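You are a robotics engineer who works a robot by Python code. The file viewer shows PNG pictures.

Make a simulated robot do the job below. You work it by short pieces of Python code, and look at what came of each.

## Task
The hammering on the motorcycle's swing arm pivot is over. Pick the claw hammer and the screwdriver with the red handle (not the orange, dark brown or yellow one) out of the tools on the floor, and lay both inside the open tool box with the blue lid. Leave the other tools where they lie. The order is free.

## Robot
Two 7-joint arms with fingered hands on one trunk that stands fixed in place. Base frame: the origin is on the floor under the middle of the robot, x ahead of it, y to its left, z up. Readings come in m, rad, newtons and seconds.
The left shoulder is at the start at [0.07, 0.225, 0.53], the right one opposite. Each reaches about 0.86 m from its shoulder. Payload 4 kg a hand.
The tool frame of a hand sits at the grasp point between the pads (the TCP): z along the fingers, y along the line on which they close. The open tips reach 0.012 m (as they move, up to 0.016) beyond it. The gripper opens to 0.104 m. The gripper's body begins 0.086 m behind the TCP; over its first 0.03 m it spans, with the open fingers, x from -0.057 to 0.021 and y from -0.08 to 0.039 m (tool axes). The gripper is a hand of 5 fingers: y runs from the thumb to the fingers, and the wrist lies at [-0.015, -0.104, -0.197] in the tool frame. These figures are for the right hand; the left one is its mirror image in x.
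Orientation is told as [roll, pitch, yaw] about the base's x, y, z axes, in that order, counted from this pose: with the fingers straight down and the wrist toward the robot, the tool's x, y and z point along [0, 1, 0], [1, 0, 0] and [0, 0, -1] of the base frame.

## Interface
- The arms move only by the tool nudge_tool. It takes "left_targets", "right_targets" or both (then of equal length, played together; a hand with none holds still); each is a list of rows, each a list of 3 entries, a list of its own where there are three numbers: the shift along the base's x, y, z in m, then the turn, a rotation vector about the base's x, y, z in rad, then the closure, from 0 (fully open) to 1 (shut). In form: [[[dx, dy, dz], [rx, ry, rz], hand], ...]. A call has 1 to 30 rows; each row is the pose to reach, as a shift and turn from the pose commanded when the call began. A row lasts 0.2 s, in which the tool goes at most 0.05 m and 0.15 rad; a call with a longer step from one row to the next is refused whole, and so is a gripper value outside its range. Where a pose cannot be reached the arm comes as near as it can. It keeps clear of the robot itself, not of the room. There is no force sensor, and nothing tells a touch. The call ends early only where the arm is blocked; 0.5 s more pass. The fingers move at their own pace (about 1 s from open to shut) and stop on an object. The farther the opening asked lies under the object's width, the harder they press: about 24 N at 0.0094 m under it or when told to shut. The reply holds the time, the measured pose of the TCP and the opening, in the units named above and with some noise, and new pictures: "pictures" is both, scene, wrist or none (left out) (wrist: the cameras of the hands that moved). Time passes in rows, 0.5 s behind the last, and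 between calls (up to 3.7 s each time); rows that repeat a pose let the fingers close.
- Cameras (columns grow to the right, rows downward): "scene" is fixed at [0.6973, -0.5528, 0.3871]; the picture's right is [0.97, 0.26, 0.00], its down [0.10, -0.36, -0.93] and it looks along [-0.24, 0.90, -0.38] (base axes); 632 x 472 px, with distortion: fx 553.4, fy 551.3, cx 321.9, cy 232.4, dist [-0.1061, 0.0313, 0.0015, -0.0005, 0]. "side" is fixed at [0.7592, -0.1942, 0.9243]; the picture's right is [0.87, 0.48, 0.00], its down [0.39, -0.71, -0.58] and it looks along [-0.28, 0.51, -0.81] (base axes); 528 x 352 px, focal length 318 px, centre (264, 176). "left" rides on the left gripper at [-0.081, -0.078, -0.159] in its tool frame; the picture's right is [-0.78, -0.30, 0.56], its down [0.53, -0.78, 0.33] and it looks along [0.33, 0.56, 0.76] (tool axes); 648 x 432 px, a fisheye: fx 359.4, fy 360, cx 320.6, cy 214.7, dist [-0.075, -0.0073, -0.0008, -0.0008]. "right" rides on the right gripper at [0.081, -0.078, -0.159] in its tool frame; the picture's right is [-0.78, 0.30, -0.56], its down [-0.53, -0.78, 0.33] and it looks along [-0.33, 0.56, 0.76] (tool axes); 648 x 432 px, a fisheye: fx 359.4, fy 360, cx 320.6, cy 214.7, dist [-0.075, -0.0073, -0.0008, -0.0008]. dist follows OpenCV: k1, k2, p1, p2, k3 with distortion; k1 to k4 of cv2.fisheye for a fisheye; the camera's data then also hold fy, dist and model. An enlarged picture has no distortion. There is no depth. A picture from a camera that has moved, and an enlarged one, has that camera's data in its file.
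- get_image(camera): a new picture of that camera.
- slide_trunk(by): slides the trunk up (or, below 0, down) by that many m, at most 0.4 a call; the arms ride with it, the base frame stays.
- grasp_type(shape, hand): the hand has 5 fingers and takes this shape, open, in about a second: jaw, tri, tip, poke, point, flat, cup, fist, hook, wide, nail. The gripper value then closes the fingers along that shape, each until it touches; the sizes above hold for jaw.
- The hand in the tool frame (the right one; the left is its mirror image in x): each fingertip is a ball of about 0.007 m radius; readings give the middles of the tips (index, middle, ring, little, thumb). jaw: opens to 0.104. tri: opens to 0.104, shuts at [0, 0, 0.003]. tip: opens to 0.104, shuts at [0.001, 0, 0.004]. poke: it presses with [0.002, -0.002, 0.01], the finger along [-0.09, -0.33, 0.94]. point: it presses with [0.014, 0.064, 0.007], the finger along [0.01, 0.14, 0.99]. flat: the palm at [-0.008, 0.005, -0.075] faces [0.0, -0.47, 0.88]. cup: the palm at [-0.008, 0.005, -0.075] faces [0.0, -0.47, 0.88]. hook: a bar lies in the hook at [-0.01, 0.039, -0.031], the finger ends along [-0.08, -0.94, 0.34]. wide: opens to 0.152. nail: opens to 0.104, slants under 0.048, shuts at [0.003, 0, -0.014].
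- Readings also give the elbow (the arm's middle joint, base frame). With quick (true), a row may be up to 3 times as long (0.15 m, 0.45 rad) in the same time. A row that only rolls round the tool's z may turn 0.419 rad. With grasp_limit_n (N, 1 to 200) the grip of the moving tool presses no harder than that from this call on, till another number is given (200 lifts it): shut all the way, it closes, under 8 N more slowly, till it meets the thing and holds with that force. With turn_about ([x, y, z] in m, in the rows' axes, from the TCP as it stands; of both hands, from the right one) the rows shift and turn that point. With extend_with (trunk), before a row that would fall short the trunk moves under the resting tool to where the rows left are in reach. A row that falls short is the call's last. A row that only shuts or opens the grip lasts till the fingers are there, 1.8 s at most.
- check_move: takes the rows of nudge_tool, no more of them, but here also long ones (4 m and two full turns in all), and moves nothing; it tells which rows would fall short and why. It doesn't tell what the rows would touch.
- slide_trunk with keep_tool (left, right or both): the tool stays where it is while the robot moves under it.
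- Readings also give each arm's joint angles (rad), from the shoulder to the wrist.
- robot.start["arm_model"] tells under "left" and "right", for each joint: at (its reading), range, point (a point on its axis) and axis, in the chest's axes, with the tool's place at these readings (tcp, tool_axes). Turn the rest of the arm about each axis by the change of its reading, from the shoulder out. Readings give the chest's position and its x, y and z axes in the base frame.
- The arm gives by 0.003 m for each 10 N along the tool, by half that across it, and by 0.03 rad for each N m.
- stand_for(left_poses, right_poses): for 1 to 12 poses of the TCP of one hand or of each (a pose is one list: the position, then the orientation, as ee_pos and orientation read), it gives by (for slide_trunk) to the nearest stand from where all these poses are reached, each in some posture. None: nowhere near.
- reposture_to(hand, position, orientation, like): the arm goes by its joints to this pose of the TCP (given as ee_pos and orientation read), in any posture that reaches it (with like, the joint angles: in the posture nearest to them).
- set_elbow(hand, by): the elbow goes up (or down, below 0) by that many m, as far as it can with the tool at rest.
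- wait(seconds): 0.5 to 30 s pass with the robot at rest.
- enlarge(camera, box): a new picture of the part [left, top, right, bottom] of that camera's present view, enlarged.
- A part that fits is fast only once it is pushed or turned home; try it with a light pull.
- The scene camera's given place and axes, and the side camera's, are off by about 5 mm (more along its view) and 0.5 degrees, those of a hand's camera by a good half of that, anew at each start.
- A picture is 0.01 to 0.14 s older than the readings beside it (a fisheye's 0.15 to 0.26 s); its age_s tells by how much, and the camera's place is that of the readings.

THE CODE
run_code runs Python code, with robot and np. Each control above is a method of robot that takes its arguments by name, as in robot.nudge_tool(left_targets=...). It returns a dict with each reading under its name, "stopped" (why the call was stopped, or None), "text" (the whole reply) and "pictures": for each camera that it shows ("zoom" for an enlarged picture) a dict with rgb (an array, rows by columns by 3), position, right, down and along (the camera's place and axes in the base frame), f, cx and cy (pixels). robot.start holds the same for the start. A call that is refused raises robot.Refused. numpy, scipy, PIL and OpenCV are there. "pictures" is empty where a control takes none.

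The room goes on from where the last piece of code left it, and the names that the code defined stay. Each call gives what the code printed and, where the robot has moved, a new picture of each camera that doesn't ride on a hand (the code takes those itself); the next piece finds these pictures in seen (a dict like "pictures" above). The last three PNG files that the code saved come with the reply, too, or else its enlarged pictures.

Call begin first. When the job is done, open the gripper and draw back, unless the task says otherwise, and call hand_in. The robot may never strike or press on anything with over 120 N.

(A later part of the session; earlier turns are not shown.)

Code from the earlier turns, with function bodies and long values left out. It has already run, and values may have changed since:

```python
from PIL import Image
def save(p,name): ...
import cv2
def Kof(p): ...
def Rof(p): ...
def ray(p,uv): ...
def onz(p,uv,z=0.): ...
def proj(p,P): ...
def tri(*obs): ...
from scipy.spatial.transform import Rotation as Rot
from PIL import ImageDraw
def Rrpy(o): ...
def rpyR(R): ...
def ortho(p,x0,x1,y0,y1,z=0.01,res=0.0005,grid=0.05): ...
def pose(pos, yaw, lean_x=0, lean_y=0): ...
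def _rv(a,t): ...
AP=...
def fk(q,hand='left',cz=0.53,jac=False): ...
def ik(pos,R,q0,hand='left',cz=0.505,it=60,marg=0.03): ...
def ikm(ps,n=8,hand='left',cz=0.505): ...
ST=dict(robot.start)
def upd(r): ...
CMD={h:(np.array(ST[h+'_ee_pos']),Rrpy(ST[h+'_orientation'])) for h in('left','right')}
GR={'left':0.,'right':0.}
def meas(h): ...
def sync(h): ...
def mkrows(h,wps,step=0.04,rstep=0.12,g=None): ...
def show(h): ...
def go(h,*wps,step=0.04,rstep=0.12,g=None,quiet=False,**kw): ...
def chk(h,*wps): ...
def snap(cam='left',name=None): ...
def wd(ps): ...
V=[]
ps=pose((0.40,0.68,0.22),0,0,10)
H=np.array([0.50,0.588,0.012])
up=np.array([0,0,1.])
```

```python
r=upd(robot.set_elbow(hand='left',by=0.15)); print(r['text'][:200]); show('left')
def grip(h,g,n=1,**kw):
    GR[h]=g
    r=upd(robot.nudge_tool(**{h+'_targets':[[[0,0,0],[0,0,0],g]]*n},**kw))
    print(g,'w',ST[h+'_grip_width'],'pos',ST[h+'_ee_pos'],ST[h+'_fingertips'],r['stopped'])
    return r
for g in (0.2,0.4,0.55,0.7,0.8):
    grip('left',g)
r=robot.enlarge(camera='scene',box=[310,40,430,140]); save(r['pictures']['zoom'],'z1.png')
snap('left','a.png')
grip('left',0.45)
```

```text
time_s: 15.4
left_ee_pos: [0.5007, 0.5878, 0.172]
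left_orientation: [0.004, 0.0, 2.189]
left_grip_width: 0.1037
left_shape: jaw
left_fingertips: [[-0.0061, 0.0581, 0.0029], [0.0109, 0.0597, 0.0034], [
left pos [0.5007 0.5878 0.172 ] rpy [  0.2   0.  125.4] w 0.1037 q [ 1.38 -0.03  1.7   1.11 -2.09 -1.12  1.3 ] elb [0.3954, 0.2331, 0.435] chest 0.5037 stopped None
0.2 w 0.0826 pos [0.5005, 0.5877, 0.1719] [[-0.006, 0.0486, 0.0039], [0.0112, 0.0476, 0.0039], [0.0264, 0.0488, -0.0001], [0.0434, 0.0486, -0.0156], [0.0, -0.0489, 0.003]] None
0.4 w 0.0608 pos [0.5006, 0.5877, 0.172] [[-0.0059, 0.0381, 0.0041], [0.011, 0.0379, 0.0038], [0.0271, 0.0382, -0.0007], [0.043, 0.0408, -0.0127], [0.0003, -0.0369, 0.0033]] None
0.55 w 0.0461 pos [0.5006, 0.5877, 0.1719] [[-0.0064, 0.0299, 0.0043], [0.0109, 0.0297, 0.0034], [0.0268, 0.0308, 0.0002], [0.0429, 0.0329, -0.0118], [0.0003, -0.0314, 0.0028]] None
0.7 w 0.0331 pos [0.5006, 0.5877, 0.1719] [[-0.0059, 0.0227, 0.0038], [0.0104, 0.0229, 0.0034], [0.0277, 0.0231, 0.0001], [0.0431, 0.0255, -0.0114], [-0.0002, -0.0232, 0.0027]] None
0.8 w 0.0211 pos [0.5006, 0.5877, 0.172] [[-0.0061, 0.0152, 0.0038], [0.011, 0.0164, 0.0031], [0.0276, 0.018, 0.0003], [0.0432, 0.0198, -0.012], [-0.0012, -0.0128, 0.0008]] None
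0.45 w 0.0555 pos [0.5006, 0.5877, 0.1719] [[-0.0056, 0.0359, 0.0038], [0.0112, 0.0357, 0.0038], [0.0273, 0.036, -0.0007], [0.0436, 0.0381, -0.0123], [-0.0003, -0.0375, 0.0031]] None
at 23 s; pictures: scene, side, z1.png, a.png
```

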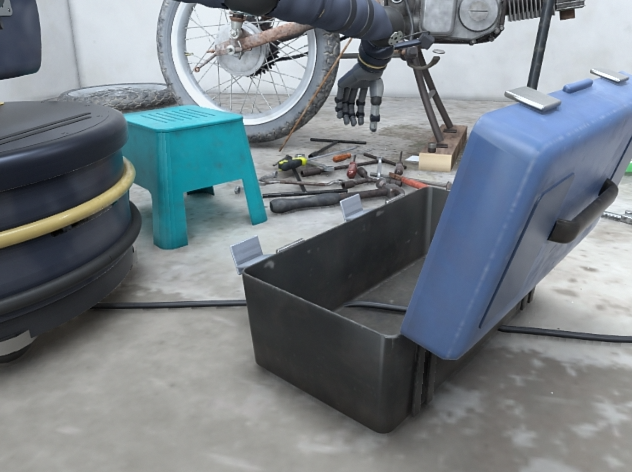

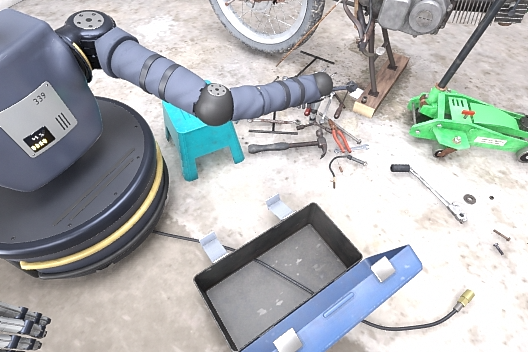

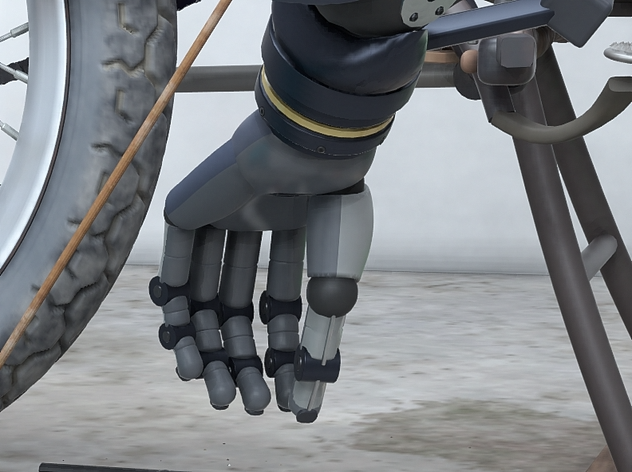

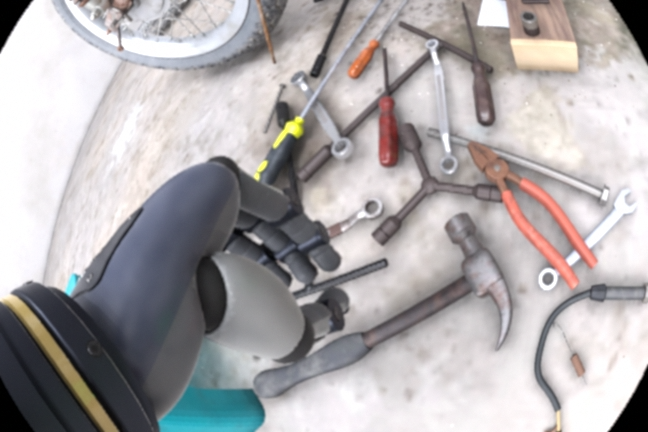

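```python
H=np.array([0.499,0.585,0.0])
chk('left',pose(H+0.06*up,125.7),pose(H+0.013*up,125.7))
go('left',pose(H+0.06*up,125.7),step=0.03); upd(robot.wait(seconds=0.5))
V.append(snap('left','a.png'))
ortho(V[-1],0.35,0.65,0.48,0.86,0.015,0.0005).save('o1.png')
r=robot.enlarge(camera='scene',box=[290,130,410,230]); save(r['pictures']['zoom'],'z1.png')
```

```text
every row is in reach
left fingertips at the last pose, as now bent (base frame): [[0.483, 0.617, 0.009], [0.469, 0.607, 0.009], [0.456, 0.598, 0.013], [0.442, 0.59, 0.025], [0.521, 0.554, 0.01]]
left pos [0.4973 0.5844 0.0603] rpy [  0.3  -0.1 125.6] w 0.0555 q [ 1.16  0.06  1.73  0.84 -2.04 -1.08  1.52] elb [0.3684, 0.2621, 0.3704] chest 0.5044 stopped None
at 24 s; pictures: scene, side, a.png, o1.png, z1.png
```

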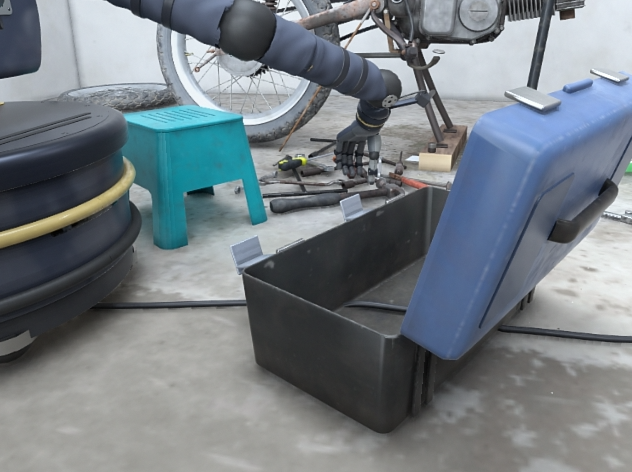

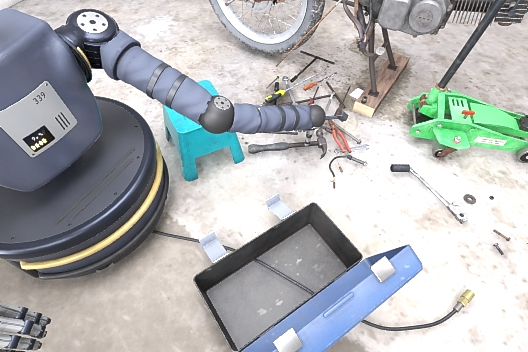

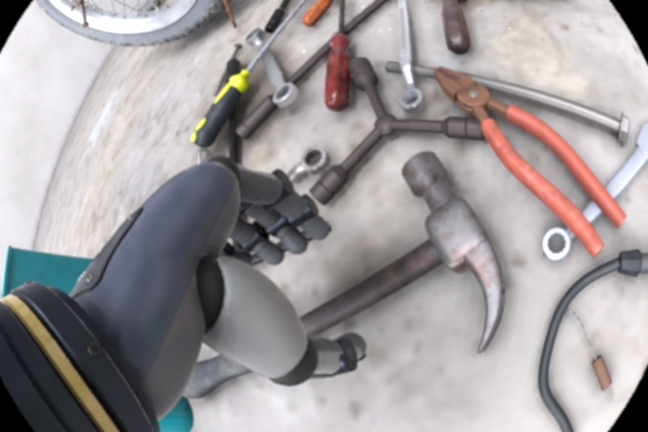

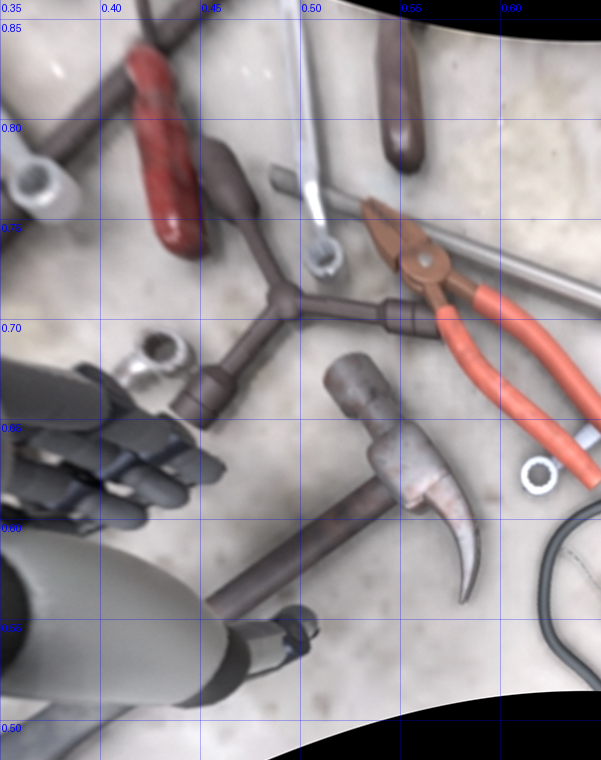

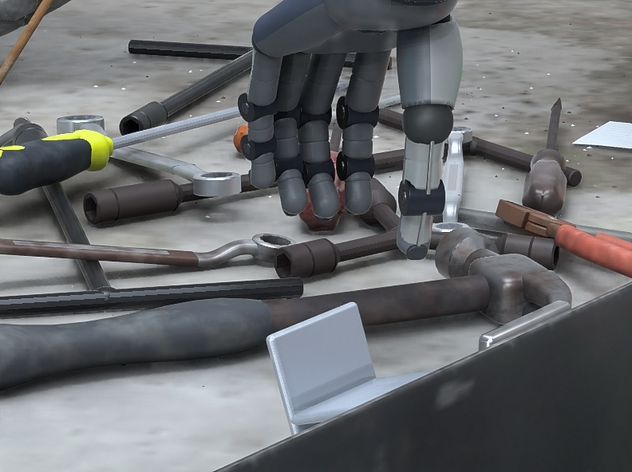

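```python
H=np.array([0.500,0.5845,0.0])
go('left',pose(H+0.03*up,125.7),pose(H+0.0135*up,125.7),step=0.01)
snap('left','a.png')
r=robot.enlarge(camera='scene',box=[290,130,410,230]); save(r['pictures']['zoom'],'z1.png')
print(ST['left_fingertips'])
```

```text
left pos [0.4993 0.5837 0.0131] rpy [  0.3   0.  125.5] w 0.0555 q [ 1.07  0.14  1.7   0.62 -2.02 -1.09  1.66] elb [0.3529, 0.2921, 0.346] chest 0.5044 stopped None
[[-0.0056, 0.0359, 0.0038], [0.0112, 0.0357, 0.0038], [0.0273, 0.036, -0.0007], [0.0436, 0.0381, -0.0123], [-0.0003, -0.0375, 0.0031]]
at 26 s; pictures: scene, side, a.png, z1.png
```

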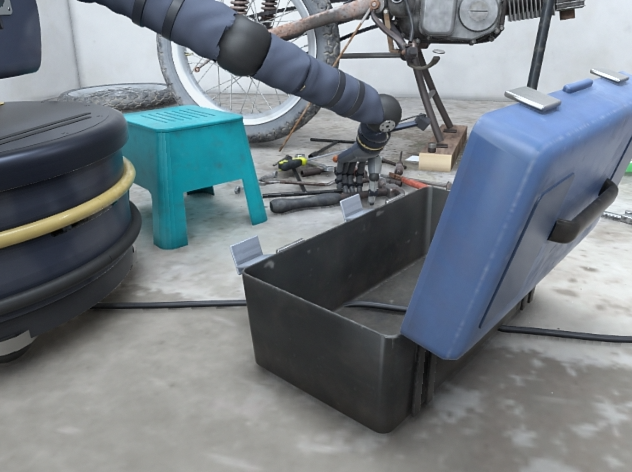

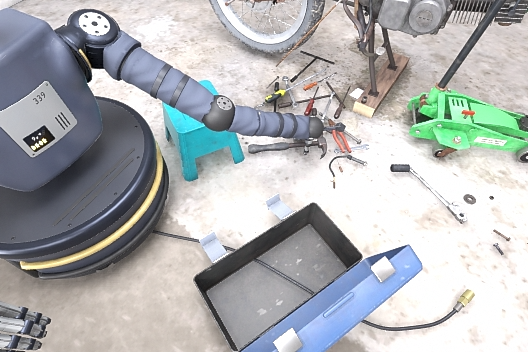

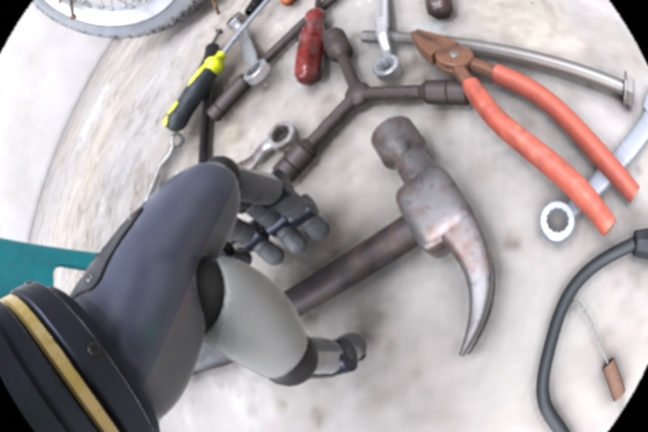

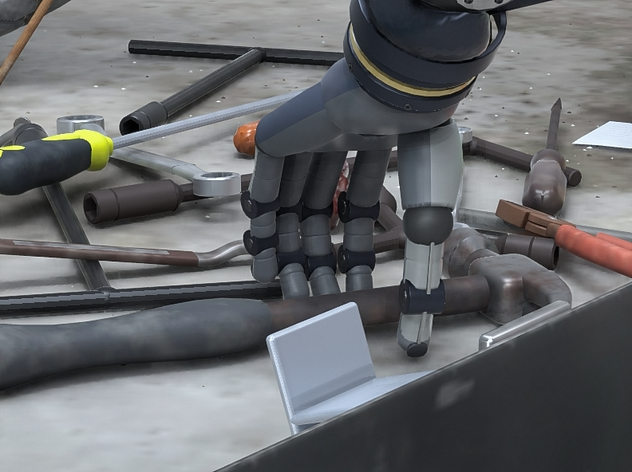

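```python
grip('left',0.7)
grip('left',1.0,n=3)
snap('left','b.png')
go('left',pose(H+0.035*up,125.7),step=0.005)
print(ST['left_fingertips'])
snap('left','a.png')
r=robot.enlarge(camera='scene',box=[260,130,410,240]); save(r['pictures']['zoom'],'z1.png')
```

```text
0.7 w 0.0293 pos [0.4994, 0.5837, 0.013] [[-0.0061, 0.0224, 0.0043], [0.0105, 0.0225, 0.0038], [0.0272, 0.0238, 0.001], [0.0427, 0.0251, -0.0115], [0.0, -0.0247, 0.0028]] None
1.0 w 0.0091 pos [0.5006, 0.5838, 0.012] [[-0.0051, 0.0129, 0.004], [0.0112, 0.0127, 0.0036], [0.0267, 0.0136, 0.0006], [0.0419, 0.0088, -0.0126], [-0.0001, -0.0107, 0.0026]] None
left pos [0.4997 0.5829 0.0344] rpy [  0.4   0.2 125.5] w 0.0082 q [ 1.12  0.1   1.74  0.73 -2.05 -1.08  1.59] elb [0.3664, 0.2778, 0.3583] chest 0.5046 stopped None
[[-0.0041, 0.0153, 0.004], [0.012, 0.0128, 0.0031], [0.0263, 0.0118, -0.0001], [0.0419, 0.0088, -0.0126], [-0.0019, -0.0111, 0.003]]
at 31 s; pictures: scene, side, b.png, a.png, z1.png
```

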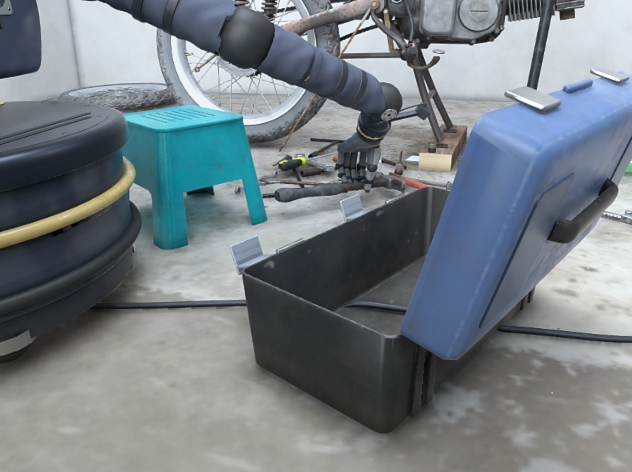

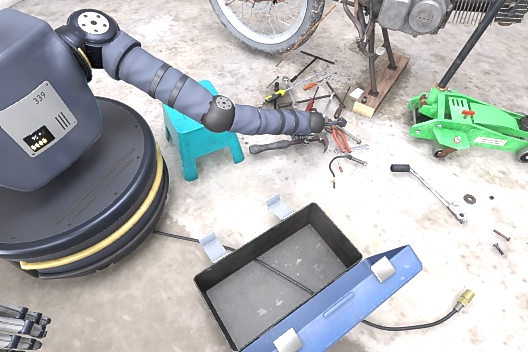

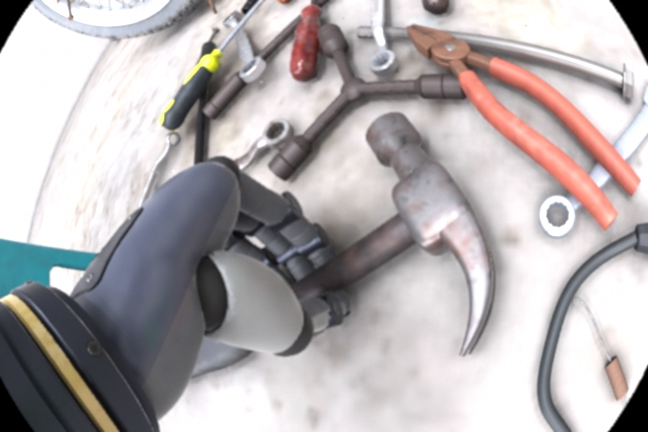

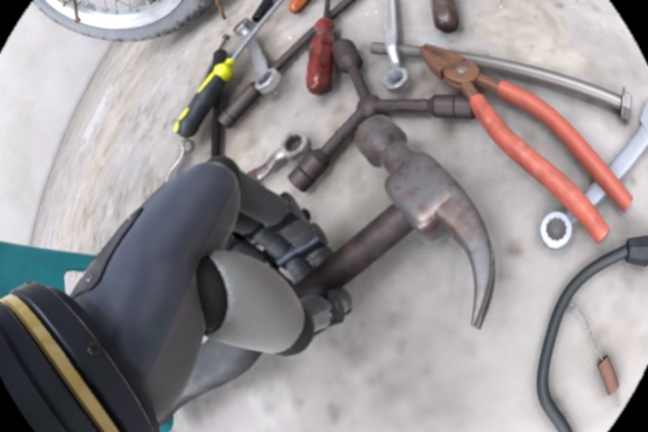

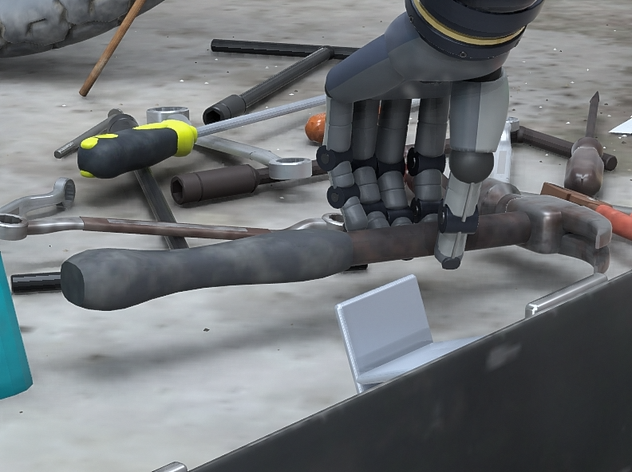

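```python
upd(robot.wait(seconds=2)); print(ST['left_fingertips'],ST['left_grip_width'])
snap('left','b.png')
go('left',pose(H+[0.015,0.0,0.07],125.7),step=0.008)
print(ST['left_fingertips'])
pa=snap('left','a.png')
r=robot.enlarge(camera='scene',box=[260,110,440,240]); zc=r['pictures']['zoom']; save(zc,'z1.png')
```

```text
[[-0.0051, 0.0135, 0.0038], [0.012, 0.0128, 0.0031], [0.0267, 0.0134, -0.0005], [0.0419, 0.0088, -0.0126], [0.0002, -0.0106, 0.0028]] 0.0079
left pos [0.5141 0.5837 0.0703] rpy [  0.4   0.2 125.5] w 0.008 q [ 1.18  0.09  1.7   0.76 -2.05 -1.13  1.55] elb [0.3719, 0.2767, 0.3798] chest 0.5046 stopped None
[[-0.0051, 0.0135, 0.0038], [0.012, 0.0128, 0.0031], [0.0275, 0.0124, 0.0002], [0.0419, 0.0088, -0.0126], [0.0002, -0.0104, 0.0031]]
at 34 s; pictures: scene, side, b.png, a.png, z1.png
```

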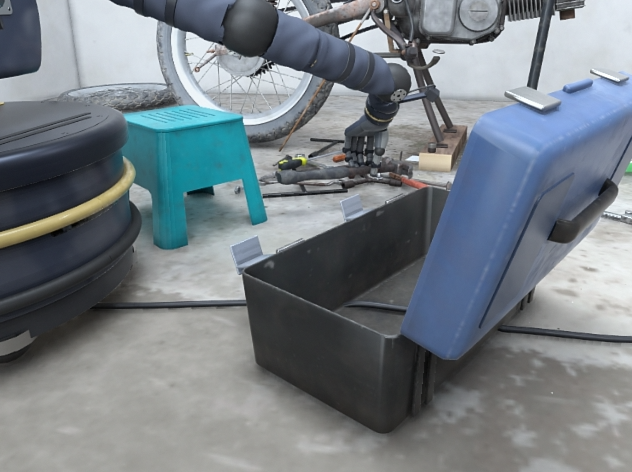

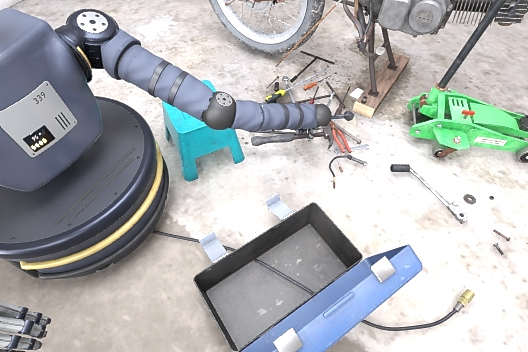

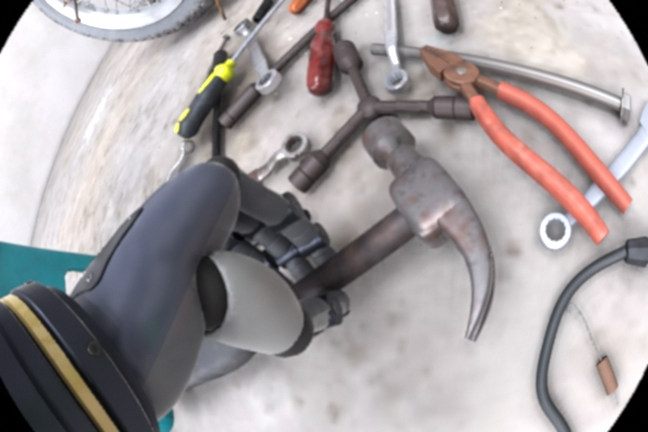

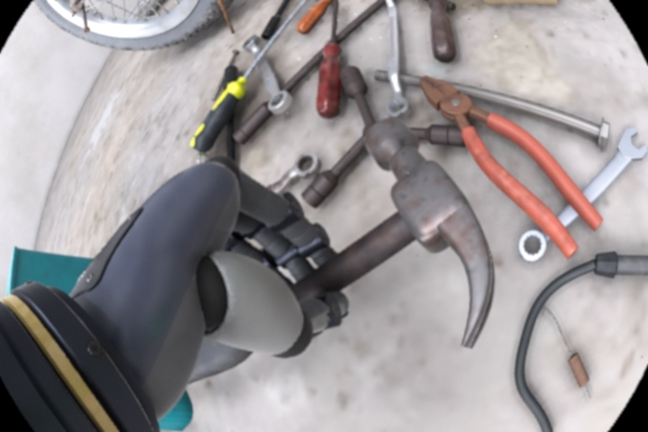

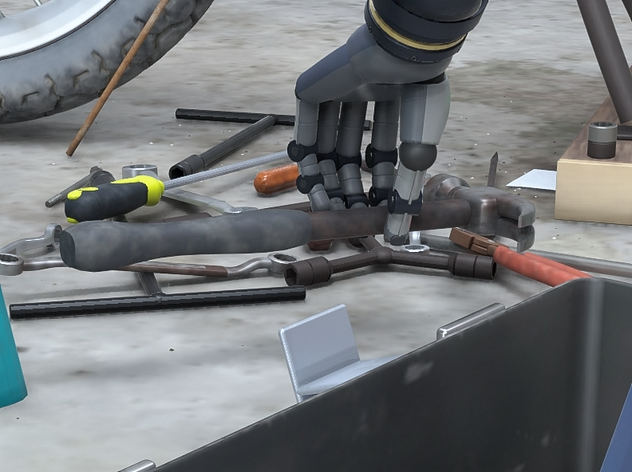

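```python
W=[pose((0.54,0.56,0.17),120),pose((0.58,0.45,0.19),90),pose((0.58,0.42,0.19),30),pose((0.60,0.35,0.2),-26.4),pose((0.64,0.03,0.2),-26.4),pose((0.64,0.03,0.02),-26.4)]
t=chk('left',*W)
if t.startswith('every row'):
    go('left',*W[:2],step=0.012,rstep=0.05)
    print(ST['left_fingertips'])
    pa=snap('left','a.png')
```

```text
every row is in reach
left fingertips at the last pose, as now bent (base frame): [[0.65, 0.019, 0.016], [0.657, 0.034, 0.016], [0.664, 0.049, 0.02], [0.667, 0.063, 0.032], [0.631, 0.035, 0.017]]
left pos [0.5796 0.4493 0.1909] rpy [ 0.4  0.2 89.9] w 0.0087 q [ 1.72 -0.3   2.2   1.36 -2.55 -0.62  1.12] elb [0.3882, 0.1408, 0.5376] chest 0.5035 stopped None
[[-0.0069, 0.0124, 0.0042], [0.012, 0.0128, 0.0031], [0.0274, 0.0136, 0.0002], [0.0442, 0.0081, -0.0124], [0.0005, -0.012, 0.0027]]
at 39 s; pictures: scene, side, a.png
```

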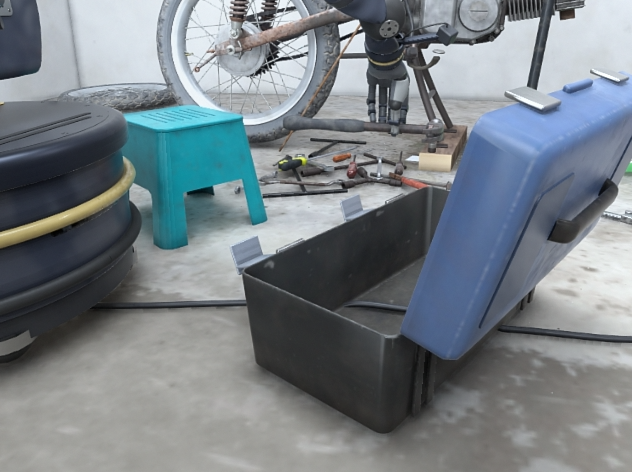

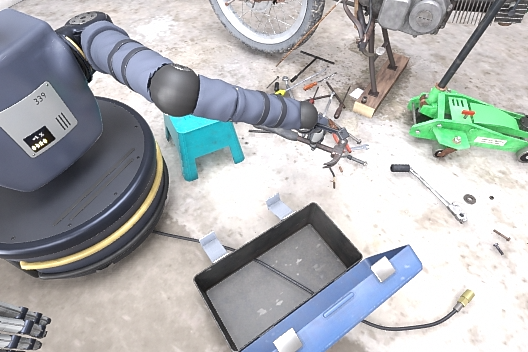

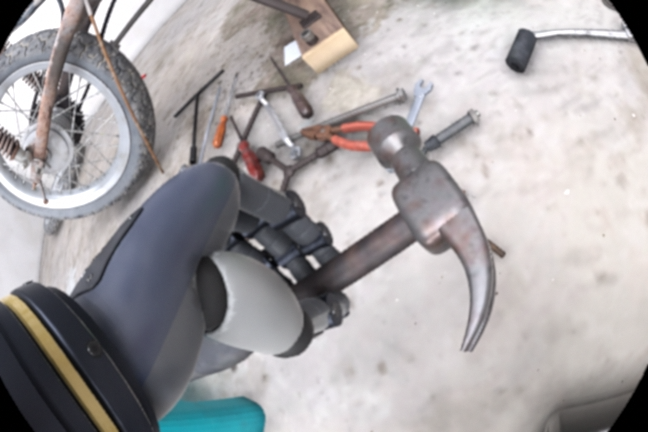

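```python
go('left',*W[2:4],step=0.012,rstep=0.06)
print(ST['left_fingertips'])
upd(robot.wait(seconds=0.5))
pa=snap('left','a.png')
ortho(pa,0.4,0.9,-0.2,0.4,0.127,0.001).save('o1.png')
```

```text
left pos [0.5992 0.3502 0.1996] rpy [  0.3   0.2 -26.3] w 0.008 q [ 1.96 -0.02  2.52  1.52 -1.34 -0.9  -2.09] elb [0.3797, 0.229, 0.6168] chest 0.5059 stopped None
[[-0.005, 0.0129, 0.0045], [0.0119, 0.012, 0.0045], [0.0269, 0.0122, -0.0003], [0.0421, 0.0089, -0.0121], [0.0005, -0.012, 0.0027]]
at 47 s; pictures: scene, side, a.png, o1.png
```

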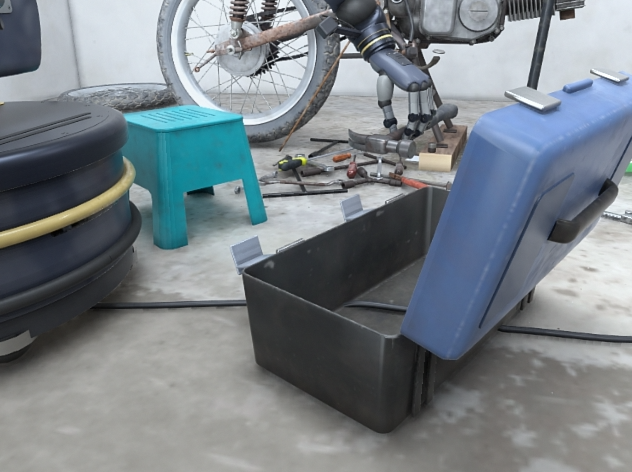

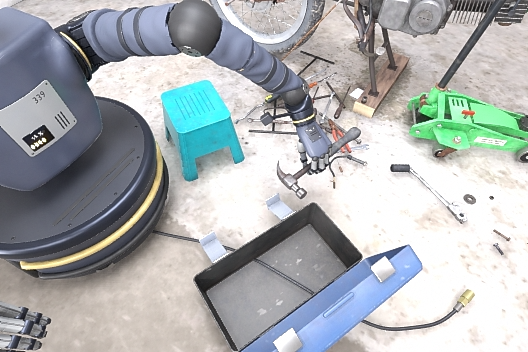

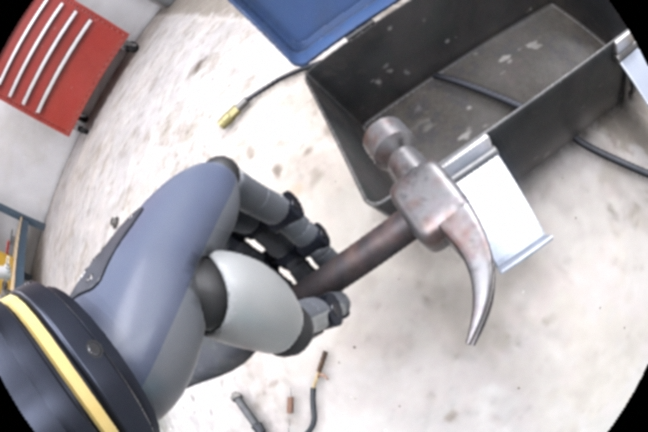

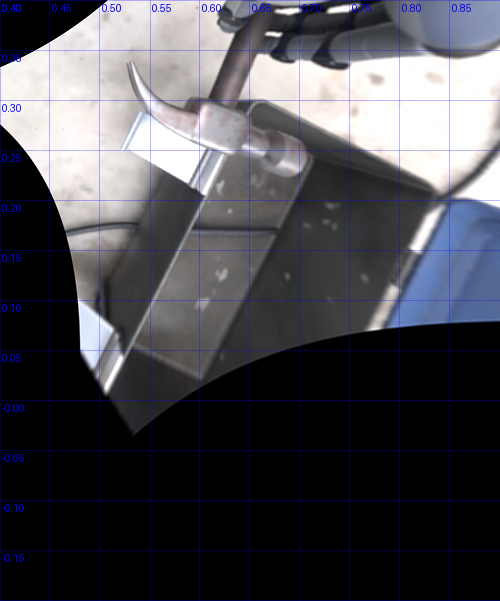

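```python
BC=np.array([0.655,0.08,0]); BU=np.array([0.445,0.895,0]); BV=np.array([0.895,-0.445,0])
def bx(u,v,z): return BC+u*BU+v*BV+z*up
def tob(P): return np.stack([(P-BC)@BU,(P-BC)@BV,P[...,2]],-1)
go('left',pose(bx(-0.075,0.0,0.19),-15),step=0.012,rstep=0.06)
upd(robot.wait(seconds=0.5))
pa=snap('left','a.png')
ortho(pa,0.4,0.9,-0.2,0.4,0.127,0.001).save('o1.png')
r=robot.enlarge(camera='side',box=[170,170,440,352]); zs=r['pictures']['zoom']; save(zs,'z3.png')
```

```text
ERR 0.2198234547312911 time_s: 50.4
left_ee_pos: [0.6087, 0.2322, 0.1972]
left_orientation: [0.004, 0.004, -0.4]
left_grip_width: 0.0081
left_shape: jaw
left_fingertips: [[-0.005, 0.0129, 0.0045], [0.0104, 0.0122, 0.0046], [0.0269, 0.0122, -0.0003], [0.0432, 0.0079, -0.0126], [0.0005, -0.012, 0.0027]]
left_joint angles: [1.976, -0.342, 2.562, 1.649, -1.119, -0.806, -1.981]
left_elbow: [0.3681, 0.1237, 0.6138]
left hand out of reach, approached as far as the arm can: row 11 (row 11: the arm would meet the robot's body; short by 0.012 m and 0.0 rad)
right_ee_pos: [0.3632, -0.3007, 0.3938]
right_orientation: [-0.003, -0.001, 0.519]
right_grip_width: 0.1037
right_shape: jaw
right_fingertips: [[0.0062, 0.0582, 0.0025], [-0.011, 0.059, 0.0038], [-0.0277, 0.0586, -0.0003], [-0.0426, 0.0569, -0.0193], [0.0004, -0.0588, 0.0016]]
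right_joint angles: [1.693, 1.698, -1.312, 2.416, -1.445, 1.201, -2.899]
right_elbow: [0.0477, -0.5544, 0.5099]
left joints allow a turn about the tool's z of: [2.094, 0.0]
trunk travel left (down, up): [0.0, 0.94]
chest position: [0.0002, 0.0003, 0.504]
chest axes: [[1.0, 0.0, -0.001], [0.0, 1.0, -0.0002], [0.001, 0.0002, 1.0]]
left pos [0.6087 0.2322 0.1972] rpy [  0.2   0.2 -22.9] w 0.0081 q [ 1.98 -0.34  2.56  1.65 -1.12 -0.81 -1.98] elb [0.3681, 0.1237, 0.6138] chest 0.504 stopped None
at 51 s; pictures: scene, side, a.png, o1.png, z3.png
```

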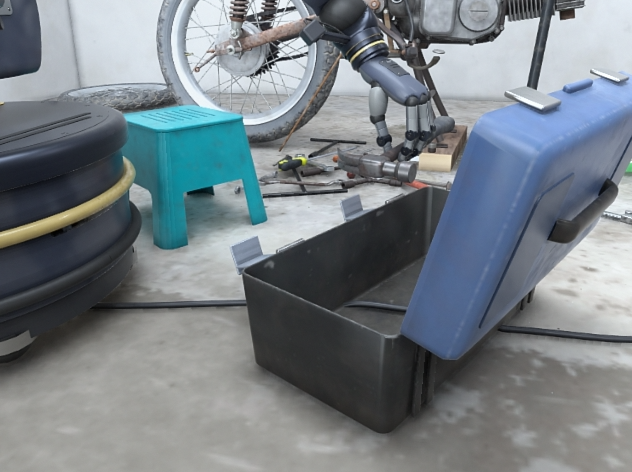

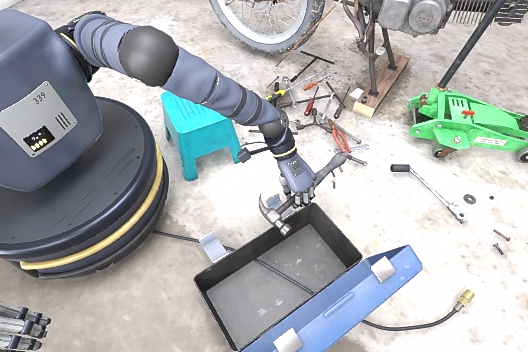

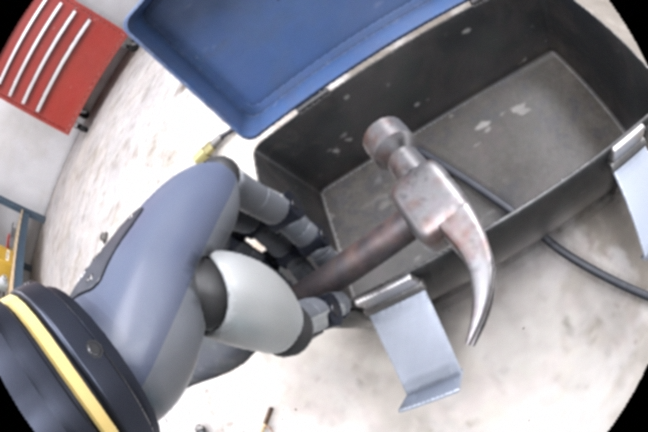

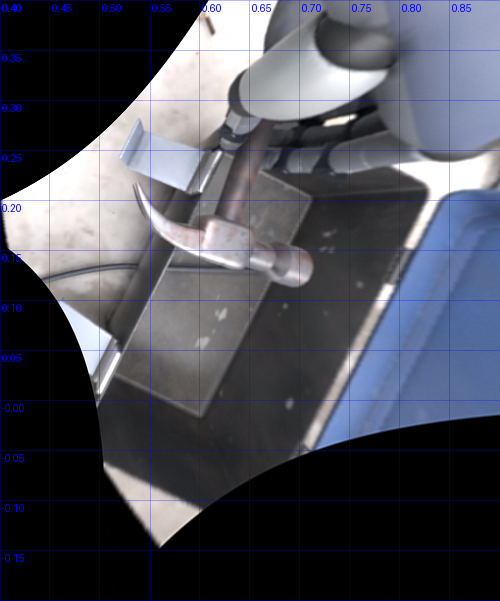

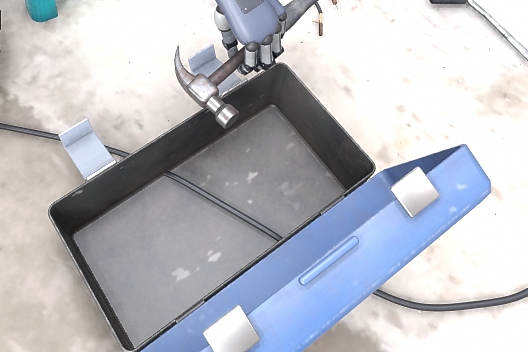

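```python
sync('left')
def selfmotion(q0,sign,n=60,ds=0.12,hand='left',cz=0.504):
    p,R,_=fk(q0,hand,cz); q=np.array(q0); out=[]; prev=None; lim=AP[hand][5]
    for i in range(n):
        _,_,J=fk(q,hand,cz,True); nv=np.linalg.svd(J)[2][-1]
        if prev is None: nv=nv*sign*np.sign(nv[2])
        elif nv@prev<0: nv=-nv
        prev=nv; q,e=ik(p,R,q+ds*nv,hand,cz,marg=0.0)
        out.append((q.copy(),fk(q,hand,cz)[2][3]))
        if (q<=lim[:,0]+1e-3).any() or (q>=lim[:,1]-1e-3).any(): break
    return out
q0=np.array(ST['left_joint angles'])
for s in (1,-1):
    print(s)
    for q,e in selfmotion(q0,s)[::3]: print(q.round(2),e.round(3))
```

```text
1
[ 1.98 -0.34  2.57  1.65 -1.12 -0.8  -1.98] [0.366 0.125 0.613]
-1
[ 1.94 -0.39  2.49  1.65 -1.09 -0.86 -1.94] [0.365 0.111 0.601]
at 51 s; pictures: none, as the robot has not moved
```

```python
go('left',pose((0.60,0.38,0.2),-20),step=0.012,rstep=0.06)
q0=np.array(ST['left_joint angles'])
print(ST['left_fingertips'])
for q,e in selfmotion(q0,-1,n=90)[::3]: print(q.round(2),e.round(3))
```

```text
left pos [0.599  0.3815 0.1982] rpy [ -0.1   0.1 -19.9] w 0.0079 q [ 1.95  0.02  2.49  1.51 -1.32 -0.87 -2.03] elb [0.3795, 0.2443, 0.613] chest 0.5033 stopped None
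[[-0.005, 0.0129, 0.0045], [0.0102, 0.0129, 0.0048], [0.028, 0.0123, 0.0001], [0.0432, 0.0079, -0.0126], [0.0005, -0.012, 0.0027]]
[ 1.91 -0.03  2.42  1.51 -1.28 -0.93 -2.01] [0.386 0.228 0.601]
[ 1.79 -0.15  2.22  1.51 -1.13 -1.11 -1.93] [0.394 0.192 0.563]
[ 1.64 -0.23  2.    1.51 -0.99 -1.26 -1.84] [0.395 0.166 0.518]
[ 1.48 -0.28  1.78  1.51 -0.84 -1.4  -1.73] [0.39  0.151 0.471]
[ 1.32 -0.3   1.55  1.51 -0.69 -1.51 -1.61] [0.381 0.147 0.424]
[ 1.16 -0.28  1.33  1.51 -0.52 -1.61 -1.48] [0.367 0.153 0.379]
[ 1.01 -0.23  1.12  1.51 -0.34 -1.68 -1.33] [0.35  0.169 0.337]
[ 0.87 -0.14  0.92  1.51 -0.16 -1.72 -1.16] [0.329 0.194 0.301]
[ 0.75 -0.03  0.73  1.51  0.04 -1.73 -0.99] [0.307 0.227 0.273]
[ 0.66  0.1   0.55  1.51  0.24 -1.7  -0.82] [0.283 0.267 0.255]
[ 0.58  0.25  0.37  1.51  0.43 -1.64 -0.65] [0.26  0.312 0.248]
[ 0.53  0.41  0.19  1.51  0.62 -1.55 -0.49] [0.239 0.36  0.255]
[ 0.51  0.58  0.01  1.51  0.8  -1.43 -0.35] [0.222 0.407 0.274]
[ 0.53  0.75 -0.2   1.51  0.95 -1.29 -0.24] [0.21  0.448 0.304]
[ 0.6   0.9  -0.43  1.51  1.09 -1.15 -0.14] [0.204 0.479 0.341]
[ 0.73  1.02 -0.68  1.51  1.21 -1.02 -0.08] [0.204 0.499 0.377]
[ 0.89  1.1  -0.95  1.51  1.3  -0.91 -0.03] [0.206 0.511 0.409]
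[ 1.08  1.14 -1.23  1.51  1.38 -0.81 -0.  ] [0.21  0.517 0.437]
[ 1.28  1.16 -1.5   1.51  1.45 -0.72  0.02] [0.215 0.519 0.462]
[ 1.48  1.15 -1.78  1.51  1.53 -0.64  0.03] [0.222 0.518 0.486]
[ 1.67  1.12 -2.05  1.51  1.62 -0.55  0.03] [0.229 0.514 0.512]
[ 1.85  1.07 -2.31  1.51  1.75 -0.44  0.  ] [0.24  0.506 0.538]
[ 1.98  0.99 -2.54  1.51  1.93 -0.34 -0.08] [0.252 0.494 0.565]
[ 1.99  0.98 -2.56  1.51  1.96 -0.33 -0.09] [0.253 0.492 0.568]
[ 1.99  0.98 -2.56  1.51  1.96 -0.33 -0.09] [0.253 0.492 0.568]
[ 1.99  0.98 -2.56  1.51  1.96 -0.33 -0.09] [0.253 0.492 0.568]
[ 1.99  0.98 -2.56  1.51  1.96 -0.33 -0.09] [0.253 0.492 0.568]
[ 1.99  0.98 -2.56  1.51  1.96 -0.33 -0.09] [0.253 0.492 0.568]
[ 1.99  0.98 -2.56  1.51  1.96 -0.33 -0.09] [0.253 0.492 0.568]
[ 1.99  0.98 -2.56  1.51  1.96 -0.33 -0.09] [0.253 0.492 0.568]
at 54 s; pictures: scene, side
```

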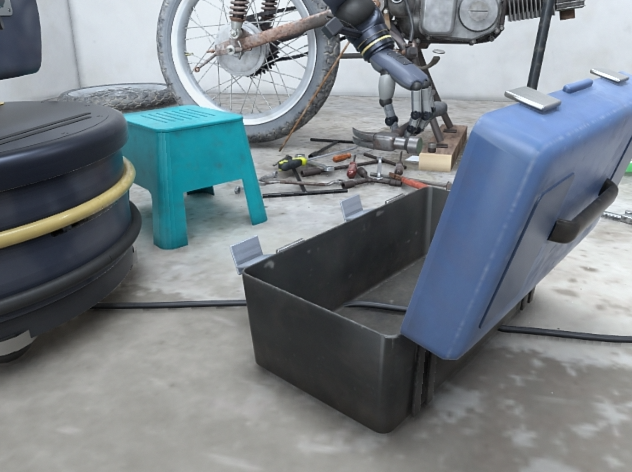

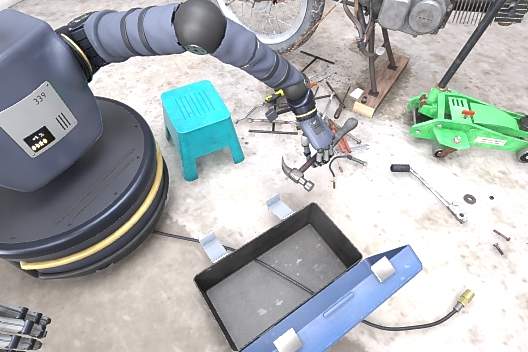

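```python
r=upd(robot.slide_trunk(by=0.16,keep_tool='left')); show('left'); sync('right')
cz=ST['chest position'][2]
q0=np.array(ST['left_joint angles'])
for q,e in selfmotion(q0,-1,n=70,cz=cz)[::4]: print(q.round(2),e.round(3))
```

```text
left pos [0.5989 0.3804 0.1981] rpy [ -0.2  -0.2 -19.5] w 0.0079 q [ 1.54  0.08  2.55  1.21 -1.06 -0.83 -2.16] elb [0.3972, 0.2646, 0.6366] chest 0.6631 stopped None
[ 1.51  0.04  2.48  1.21 -1.01 -0.87 -2.12] [0.397 0.251 0.627]
[ 1.36 -0.09  2.17  1.21 -0.81 -1.04 -1.96] [0.391 0.21  0.584]
[ 1.19 -0.18  1.85  1.21 -0.6  -1.17 -1.79] [0.372 0.186 0.535]
[ 1.   -0.2   1.53  1.21 -0.38 -1.27 -1.6 ] [0.346 0.179 0.487]
[ 0.81 -0.16  1.21  1.21 -0.16 -1.32 -1.4 ] [0.313 0.19  0.442]
[ 0.65 -0.07  0.9   1.21  0.07 -1.33 -1.19] [0.278 0.218 0.407]
[ 0.51  0.08  0.6   1.21  0.31 -1.29 -0.98] [0.245 0.261 0.385]
[ 0.42  0.26  0.31  1.21  0.54 -1.2  -0.78] [0.217 0.314 0.381]
[ 0.39  0.46  0.02  1.21  0.76 -1.07 -0.59] [0.2   0.37  0.396]
[ 0.42  0.65 -0.3   1.21  0.96 -0.92 -0.43] [0.196 0.42  0.428]
[ 0.53  0.81 -0.64  1.21  1.14 -0.75 -0.3 ] [0.203 0.455 0.467]
[ 0.7   0.91 -1.01  1.21  1.3  -0.6  -0.21] [0.217 0.475 0.505]
[ 0.91  0.96 -1.38  1.21  1.45 -0.46 -0.16] [0.234 0.484 0.54 ]
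[ 1.13  0.96 -1.75  1.21  1.62 -0.33 -0.14] [0.253 0.484 0.572]
[ 1.31  0.92 -2.07  1.21  1.86 -0.21 -0.22] [0.273 0.478 0.6  ]
[ 1.42  0.88 -2.28  1.21  2.2  -0.13 -0.45] [0.288 0.469 0.617]
[ 1.47  0.85 -2.38  1.21  2.56 -0.1  -0.74] [0.296 0.463 0.625]
[ 1.49  0.83 -2.44  1.21  2.86 -0.09 -1.01] [0.3   0.459 0.63 ]
at 57 s; pictures: scene, side
```

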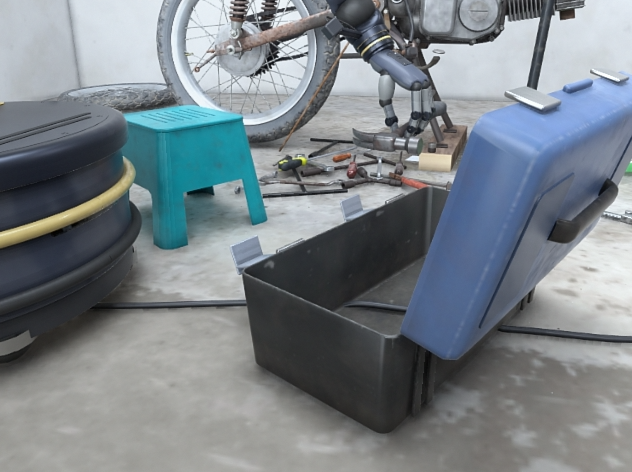

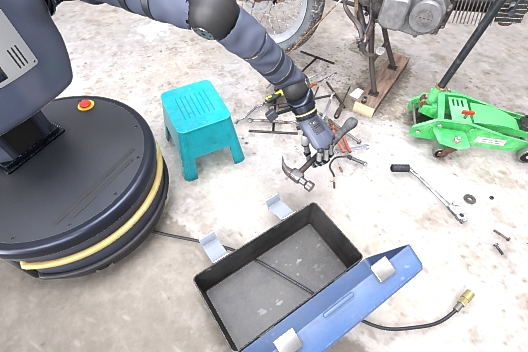

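```python
for b in (-0.12,-0.15):
    r=upd(robot.set_elbow(hand='left',by=b)); show('left')
print(ST['left_fingertips'])
pa=snap('left','a.png')
```

```text
left pos [0.5991 0.3801 0.1984] rpy [ -0.2  -0.2 -19.5] w 0.0077 q [ 1.11 -0.19  1.73  1.2  -0.52 -1.21 -1.72] elb [0.3616, 0.1831, 0.5166] chest 0.6643 stopped None
left pos [0.5984 0.38   0.1979] rpy [ -0.1  -0.1 -19.6] w 0.0077 q [ 0.46  0.16  0.46  1.2   0.41 -1.25 -0.88] elb [0.231, 0.2842, 0.382] chest 0.6643 stopped None
[[-0.005, 0.0129, 0.0045], [0.0102, 0.0129, 0.0048], [0.0276, 0.0109, 0.0001], [0.0435, 0.0064, -0.013], [0.0005, -0.012, 0.0027]]
at 61 s; pictures: scene, side, a.png
```

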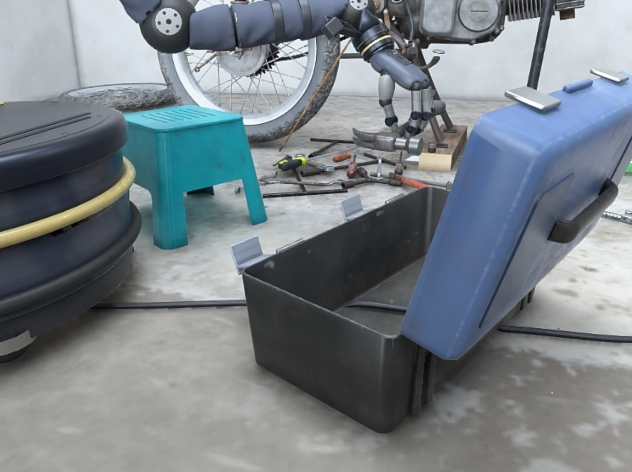

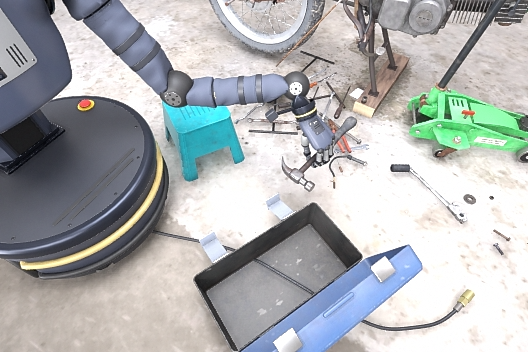

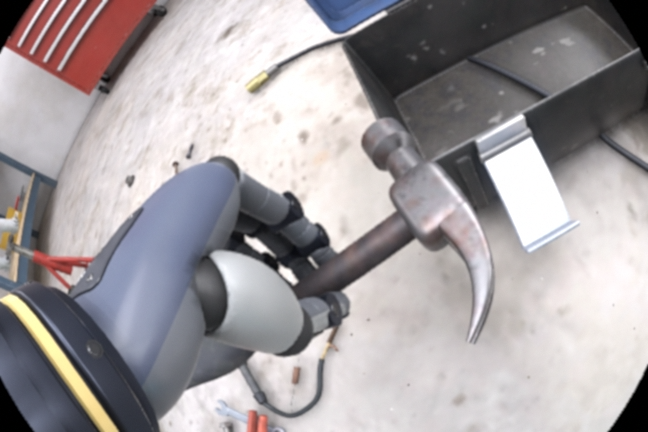

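```python
p,R=CMD['left']
like=[0.39,0.46,0.02,1.21,0.76,-1.07,-0.59]
q0=np.array(ST['left_joint angles'])
print([ (fk(q0+(np.array(like)-q0)*s,cz=0.664)[0]-p).round(4) for s in (0,.5,1)])
r=upd(robot.reposture_to(hand='left',position=list(map(float,p)),orientation=list(map(float,rpyR(R))),like=like)); show('left')
r=upd(robot.set_elbow(hand='left',by=0.11)); show('left')
print(ST['left_fingertips'])
pa=snap('left','a.png')
```

```text
[array([-0.002 , -0.0002, -0.0013]), array([0.0092, 0.007 , 0.0121]), array([0.0019, 0.0053, 0.0063])]
left pos [0.6004 0.3789 0.1999] rpy [ -0.1   0.  -20.1] w 0.0079 q [ 0.39  0.46 -0.    1.2   0.77 -1.06 -0.6 ] elb [0.2013, 0.3701, 0.3991] chest 0.6648 stopped None
left pos [0.6005 0.3788 0.1999] rpy [ -0.1   0.  -20.1] w 0.0079 q [ 0.71  0.91 -1.02  1.2   1.31 -0.6  -0.23] elb [0.2197, 0.4726, 0.5098] chest 0.6646 stopped None
[[-0.005, 0.0129, 0.0045], [0.0107, 0.0128, 0.0047], [0.0276, 0.012, -0.0013], [0.0434, 0.0085, -0.0125], [0.0002, -0.0105, 0.0033]]
at 64 s; pictures: scene, side, a.png
```

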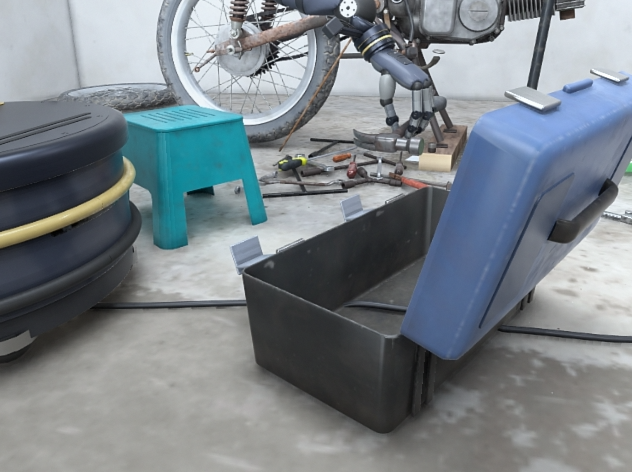

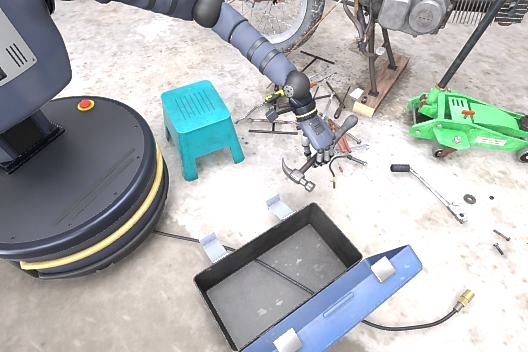

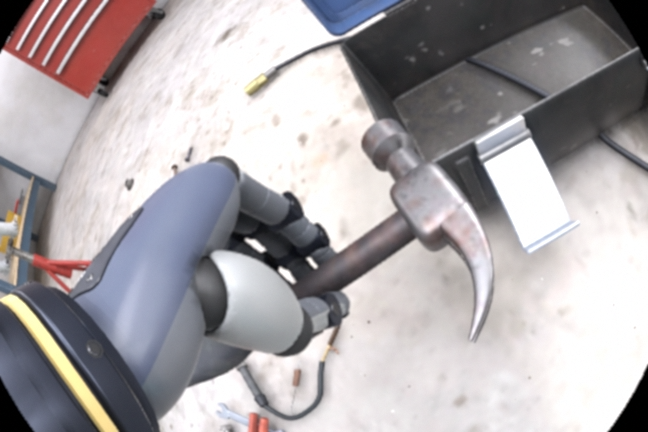

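```python
def go(h,*wps,step=0.04,rstep=0.12,g=None,quiet=False,**kw):
    rows,end=mkrows(h,wps,step,rstep,g)
    if g is not None: GR[h]=g
    while rows:
        ch=rows[:30]; rows=rows[30:]
        r=upd(robot.nudge_tool(**{h+'_targets':ch},**kw))
        if r['stopped'] or 'out of reach' in r['text']:
            print('STOPPED',r['text']); sync(h); raise RuntimeError('move ended short')
        d=np.array(ch[-1][0]); Rd=Rot.from_rotvec(ch[-1][1])
        rows=[[list(map(float,np.array(a)-d)),list(map(float,(Rot.from_rotvec(b)*Rd.inv()).as_rotvec())),c] for a,b,c in rows]
    CMD[h]=end
    e=np.linalg.norm(meas(h)[0]-end[0])
    if e>0.006: print('ERR',e,r['text'])
    if not quiet: show(h)
    return r
go('left',pose(bx(-0.075,0.0,0.195),-15),step=0.012,rstep=0.06)
r=upd(robot.slide_trunk(by=-0.15,keep_tool='left')); show('left'); sync('right')
upd(robot.wait(seconds=0.5))
pa=snap('left','a.png')
def orthob(p,z,res=0.0008):
    us=np.arange(-0.26,0.26,res); vs=np.arange(-0.18,0.18,res)
    U,Vv=np.meshgrid(us,vs); P=BC+U.reshape(-1,1)*BU+Vv.reshape(-1,1)*BV+z*up
    u=proj(p,P).astype(np.float32)
    im=cv2.remap(np.asarray(p['rgb']).astype(np.uint8),u[:,0].reshape(U.shape),u[:,1].reshape(U.shape),cv2.INTER_CUBIC)
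    I=Image.fromarray(im); d=ImageDraw.Draw(I,'RGBA')
    for x in np.arange(-0.25,0.26,0.05):
        d.line([((x+.26)/res,0),((x+.26)/res,I.size[1])],fill=(255,0,0,70)); d.text(((x+.26)/res+2,2),'%.2f'%x,fill=(255,0,0,255))
    for y in np.arange(-0.15,0.18,0.05):
        d.line([(0,(y+.18)/res),(I.size[0],(y+.18)/res)],fill=(255,0,0,70)); d.text((2,(y+.18)/res+2),'%.2f'%y,fill=(255,0,0,255))
    return I
orthob(pa,0.127).save('o1.png'); orthob(pa,0.004).save('o2.png')
```

```text
left pos [0.6218 0.0143 0.1945] rpy [  0.3   0.  -15. ] w 0.0074 q [ 0.78  0.19 -1.12  1.17  0.35 -0.95  0.73] elb [0.3065, 0.2708, 0.4369] chest 0.6644 stopped None
left pos [0.6216 0.0135 0.1955] rpy [  0.3  -0.1 -15. ] w 0.0072 q [ 0.94  0.26 -1.03  1.48  0.5  -1.3   0.71] elb [0.3396, 0.2984, 0.3337] chest 0.516 stopped None
at 75 s; pictures: scene, side, a.png, o1.png, o2.png
```

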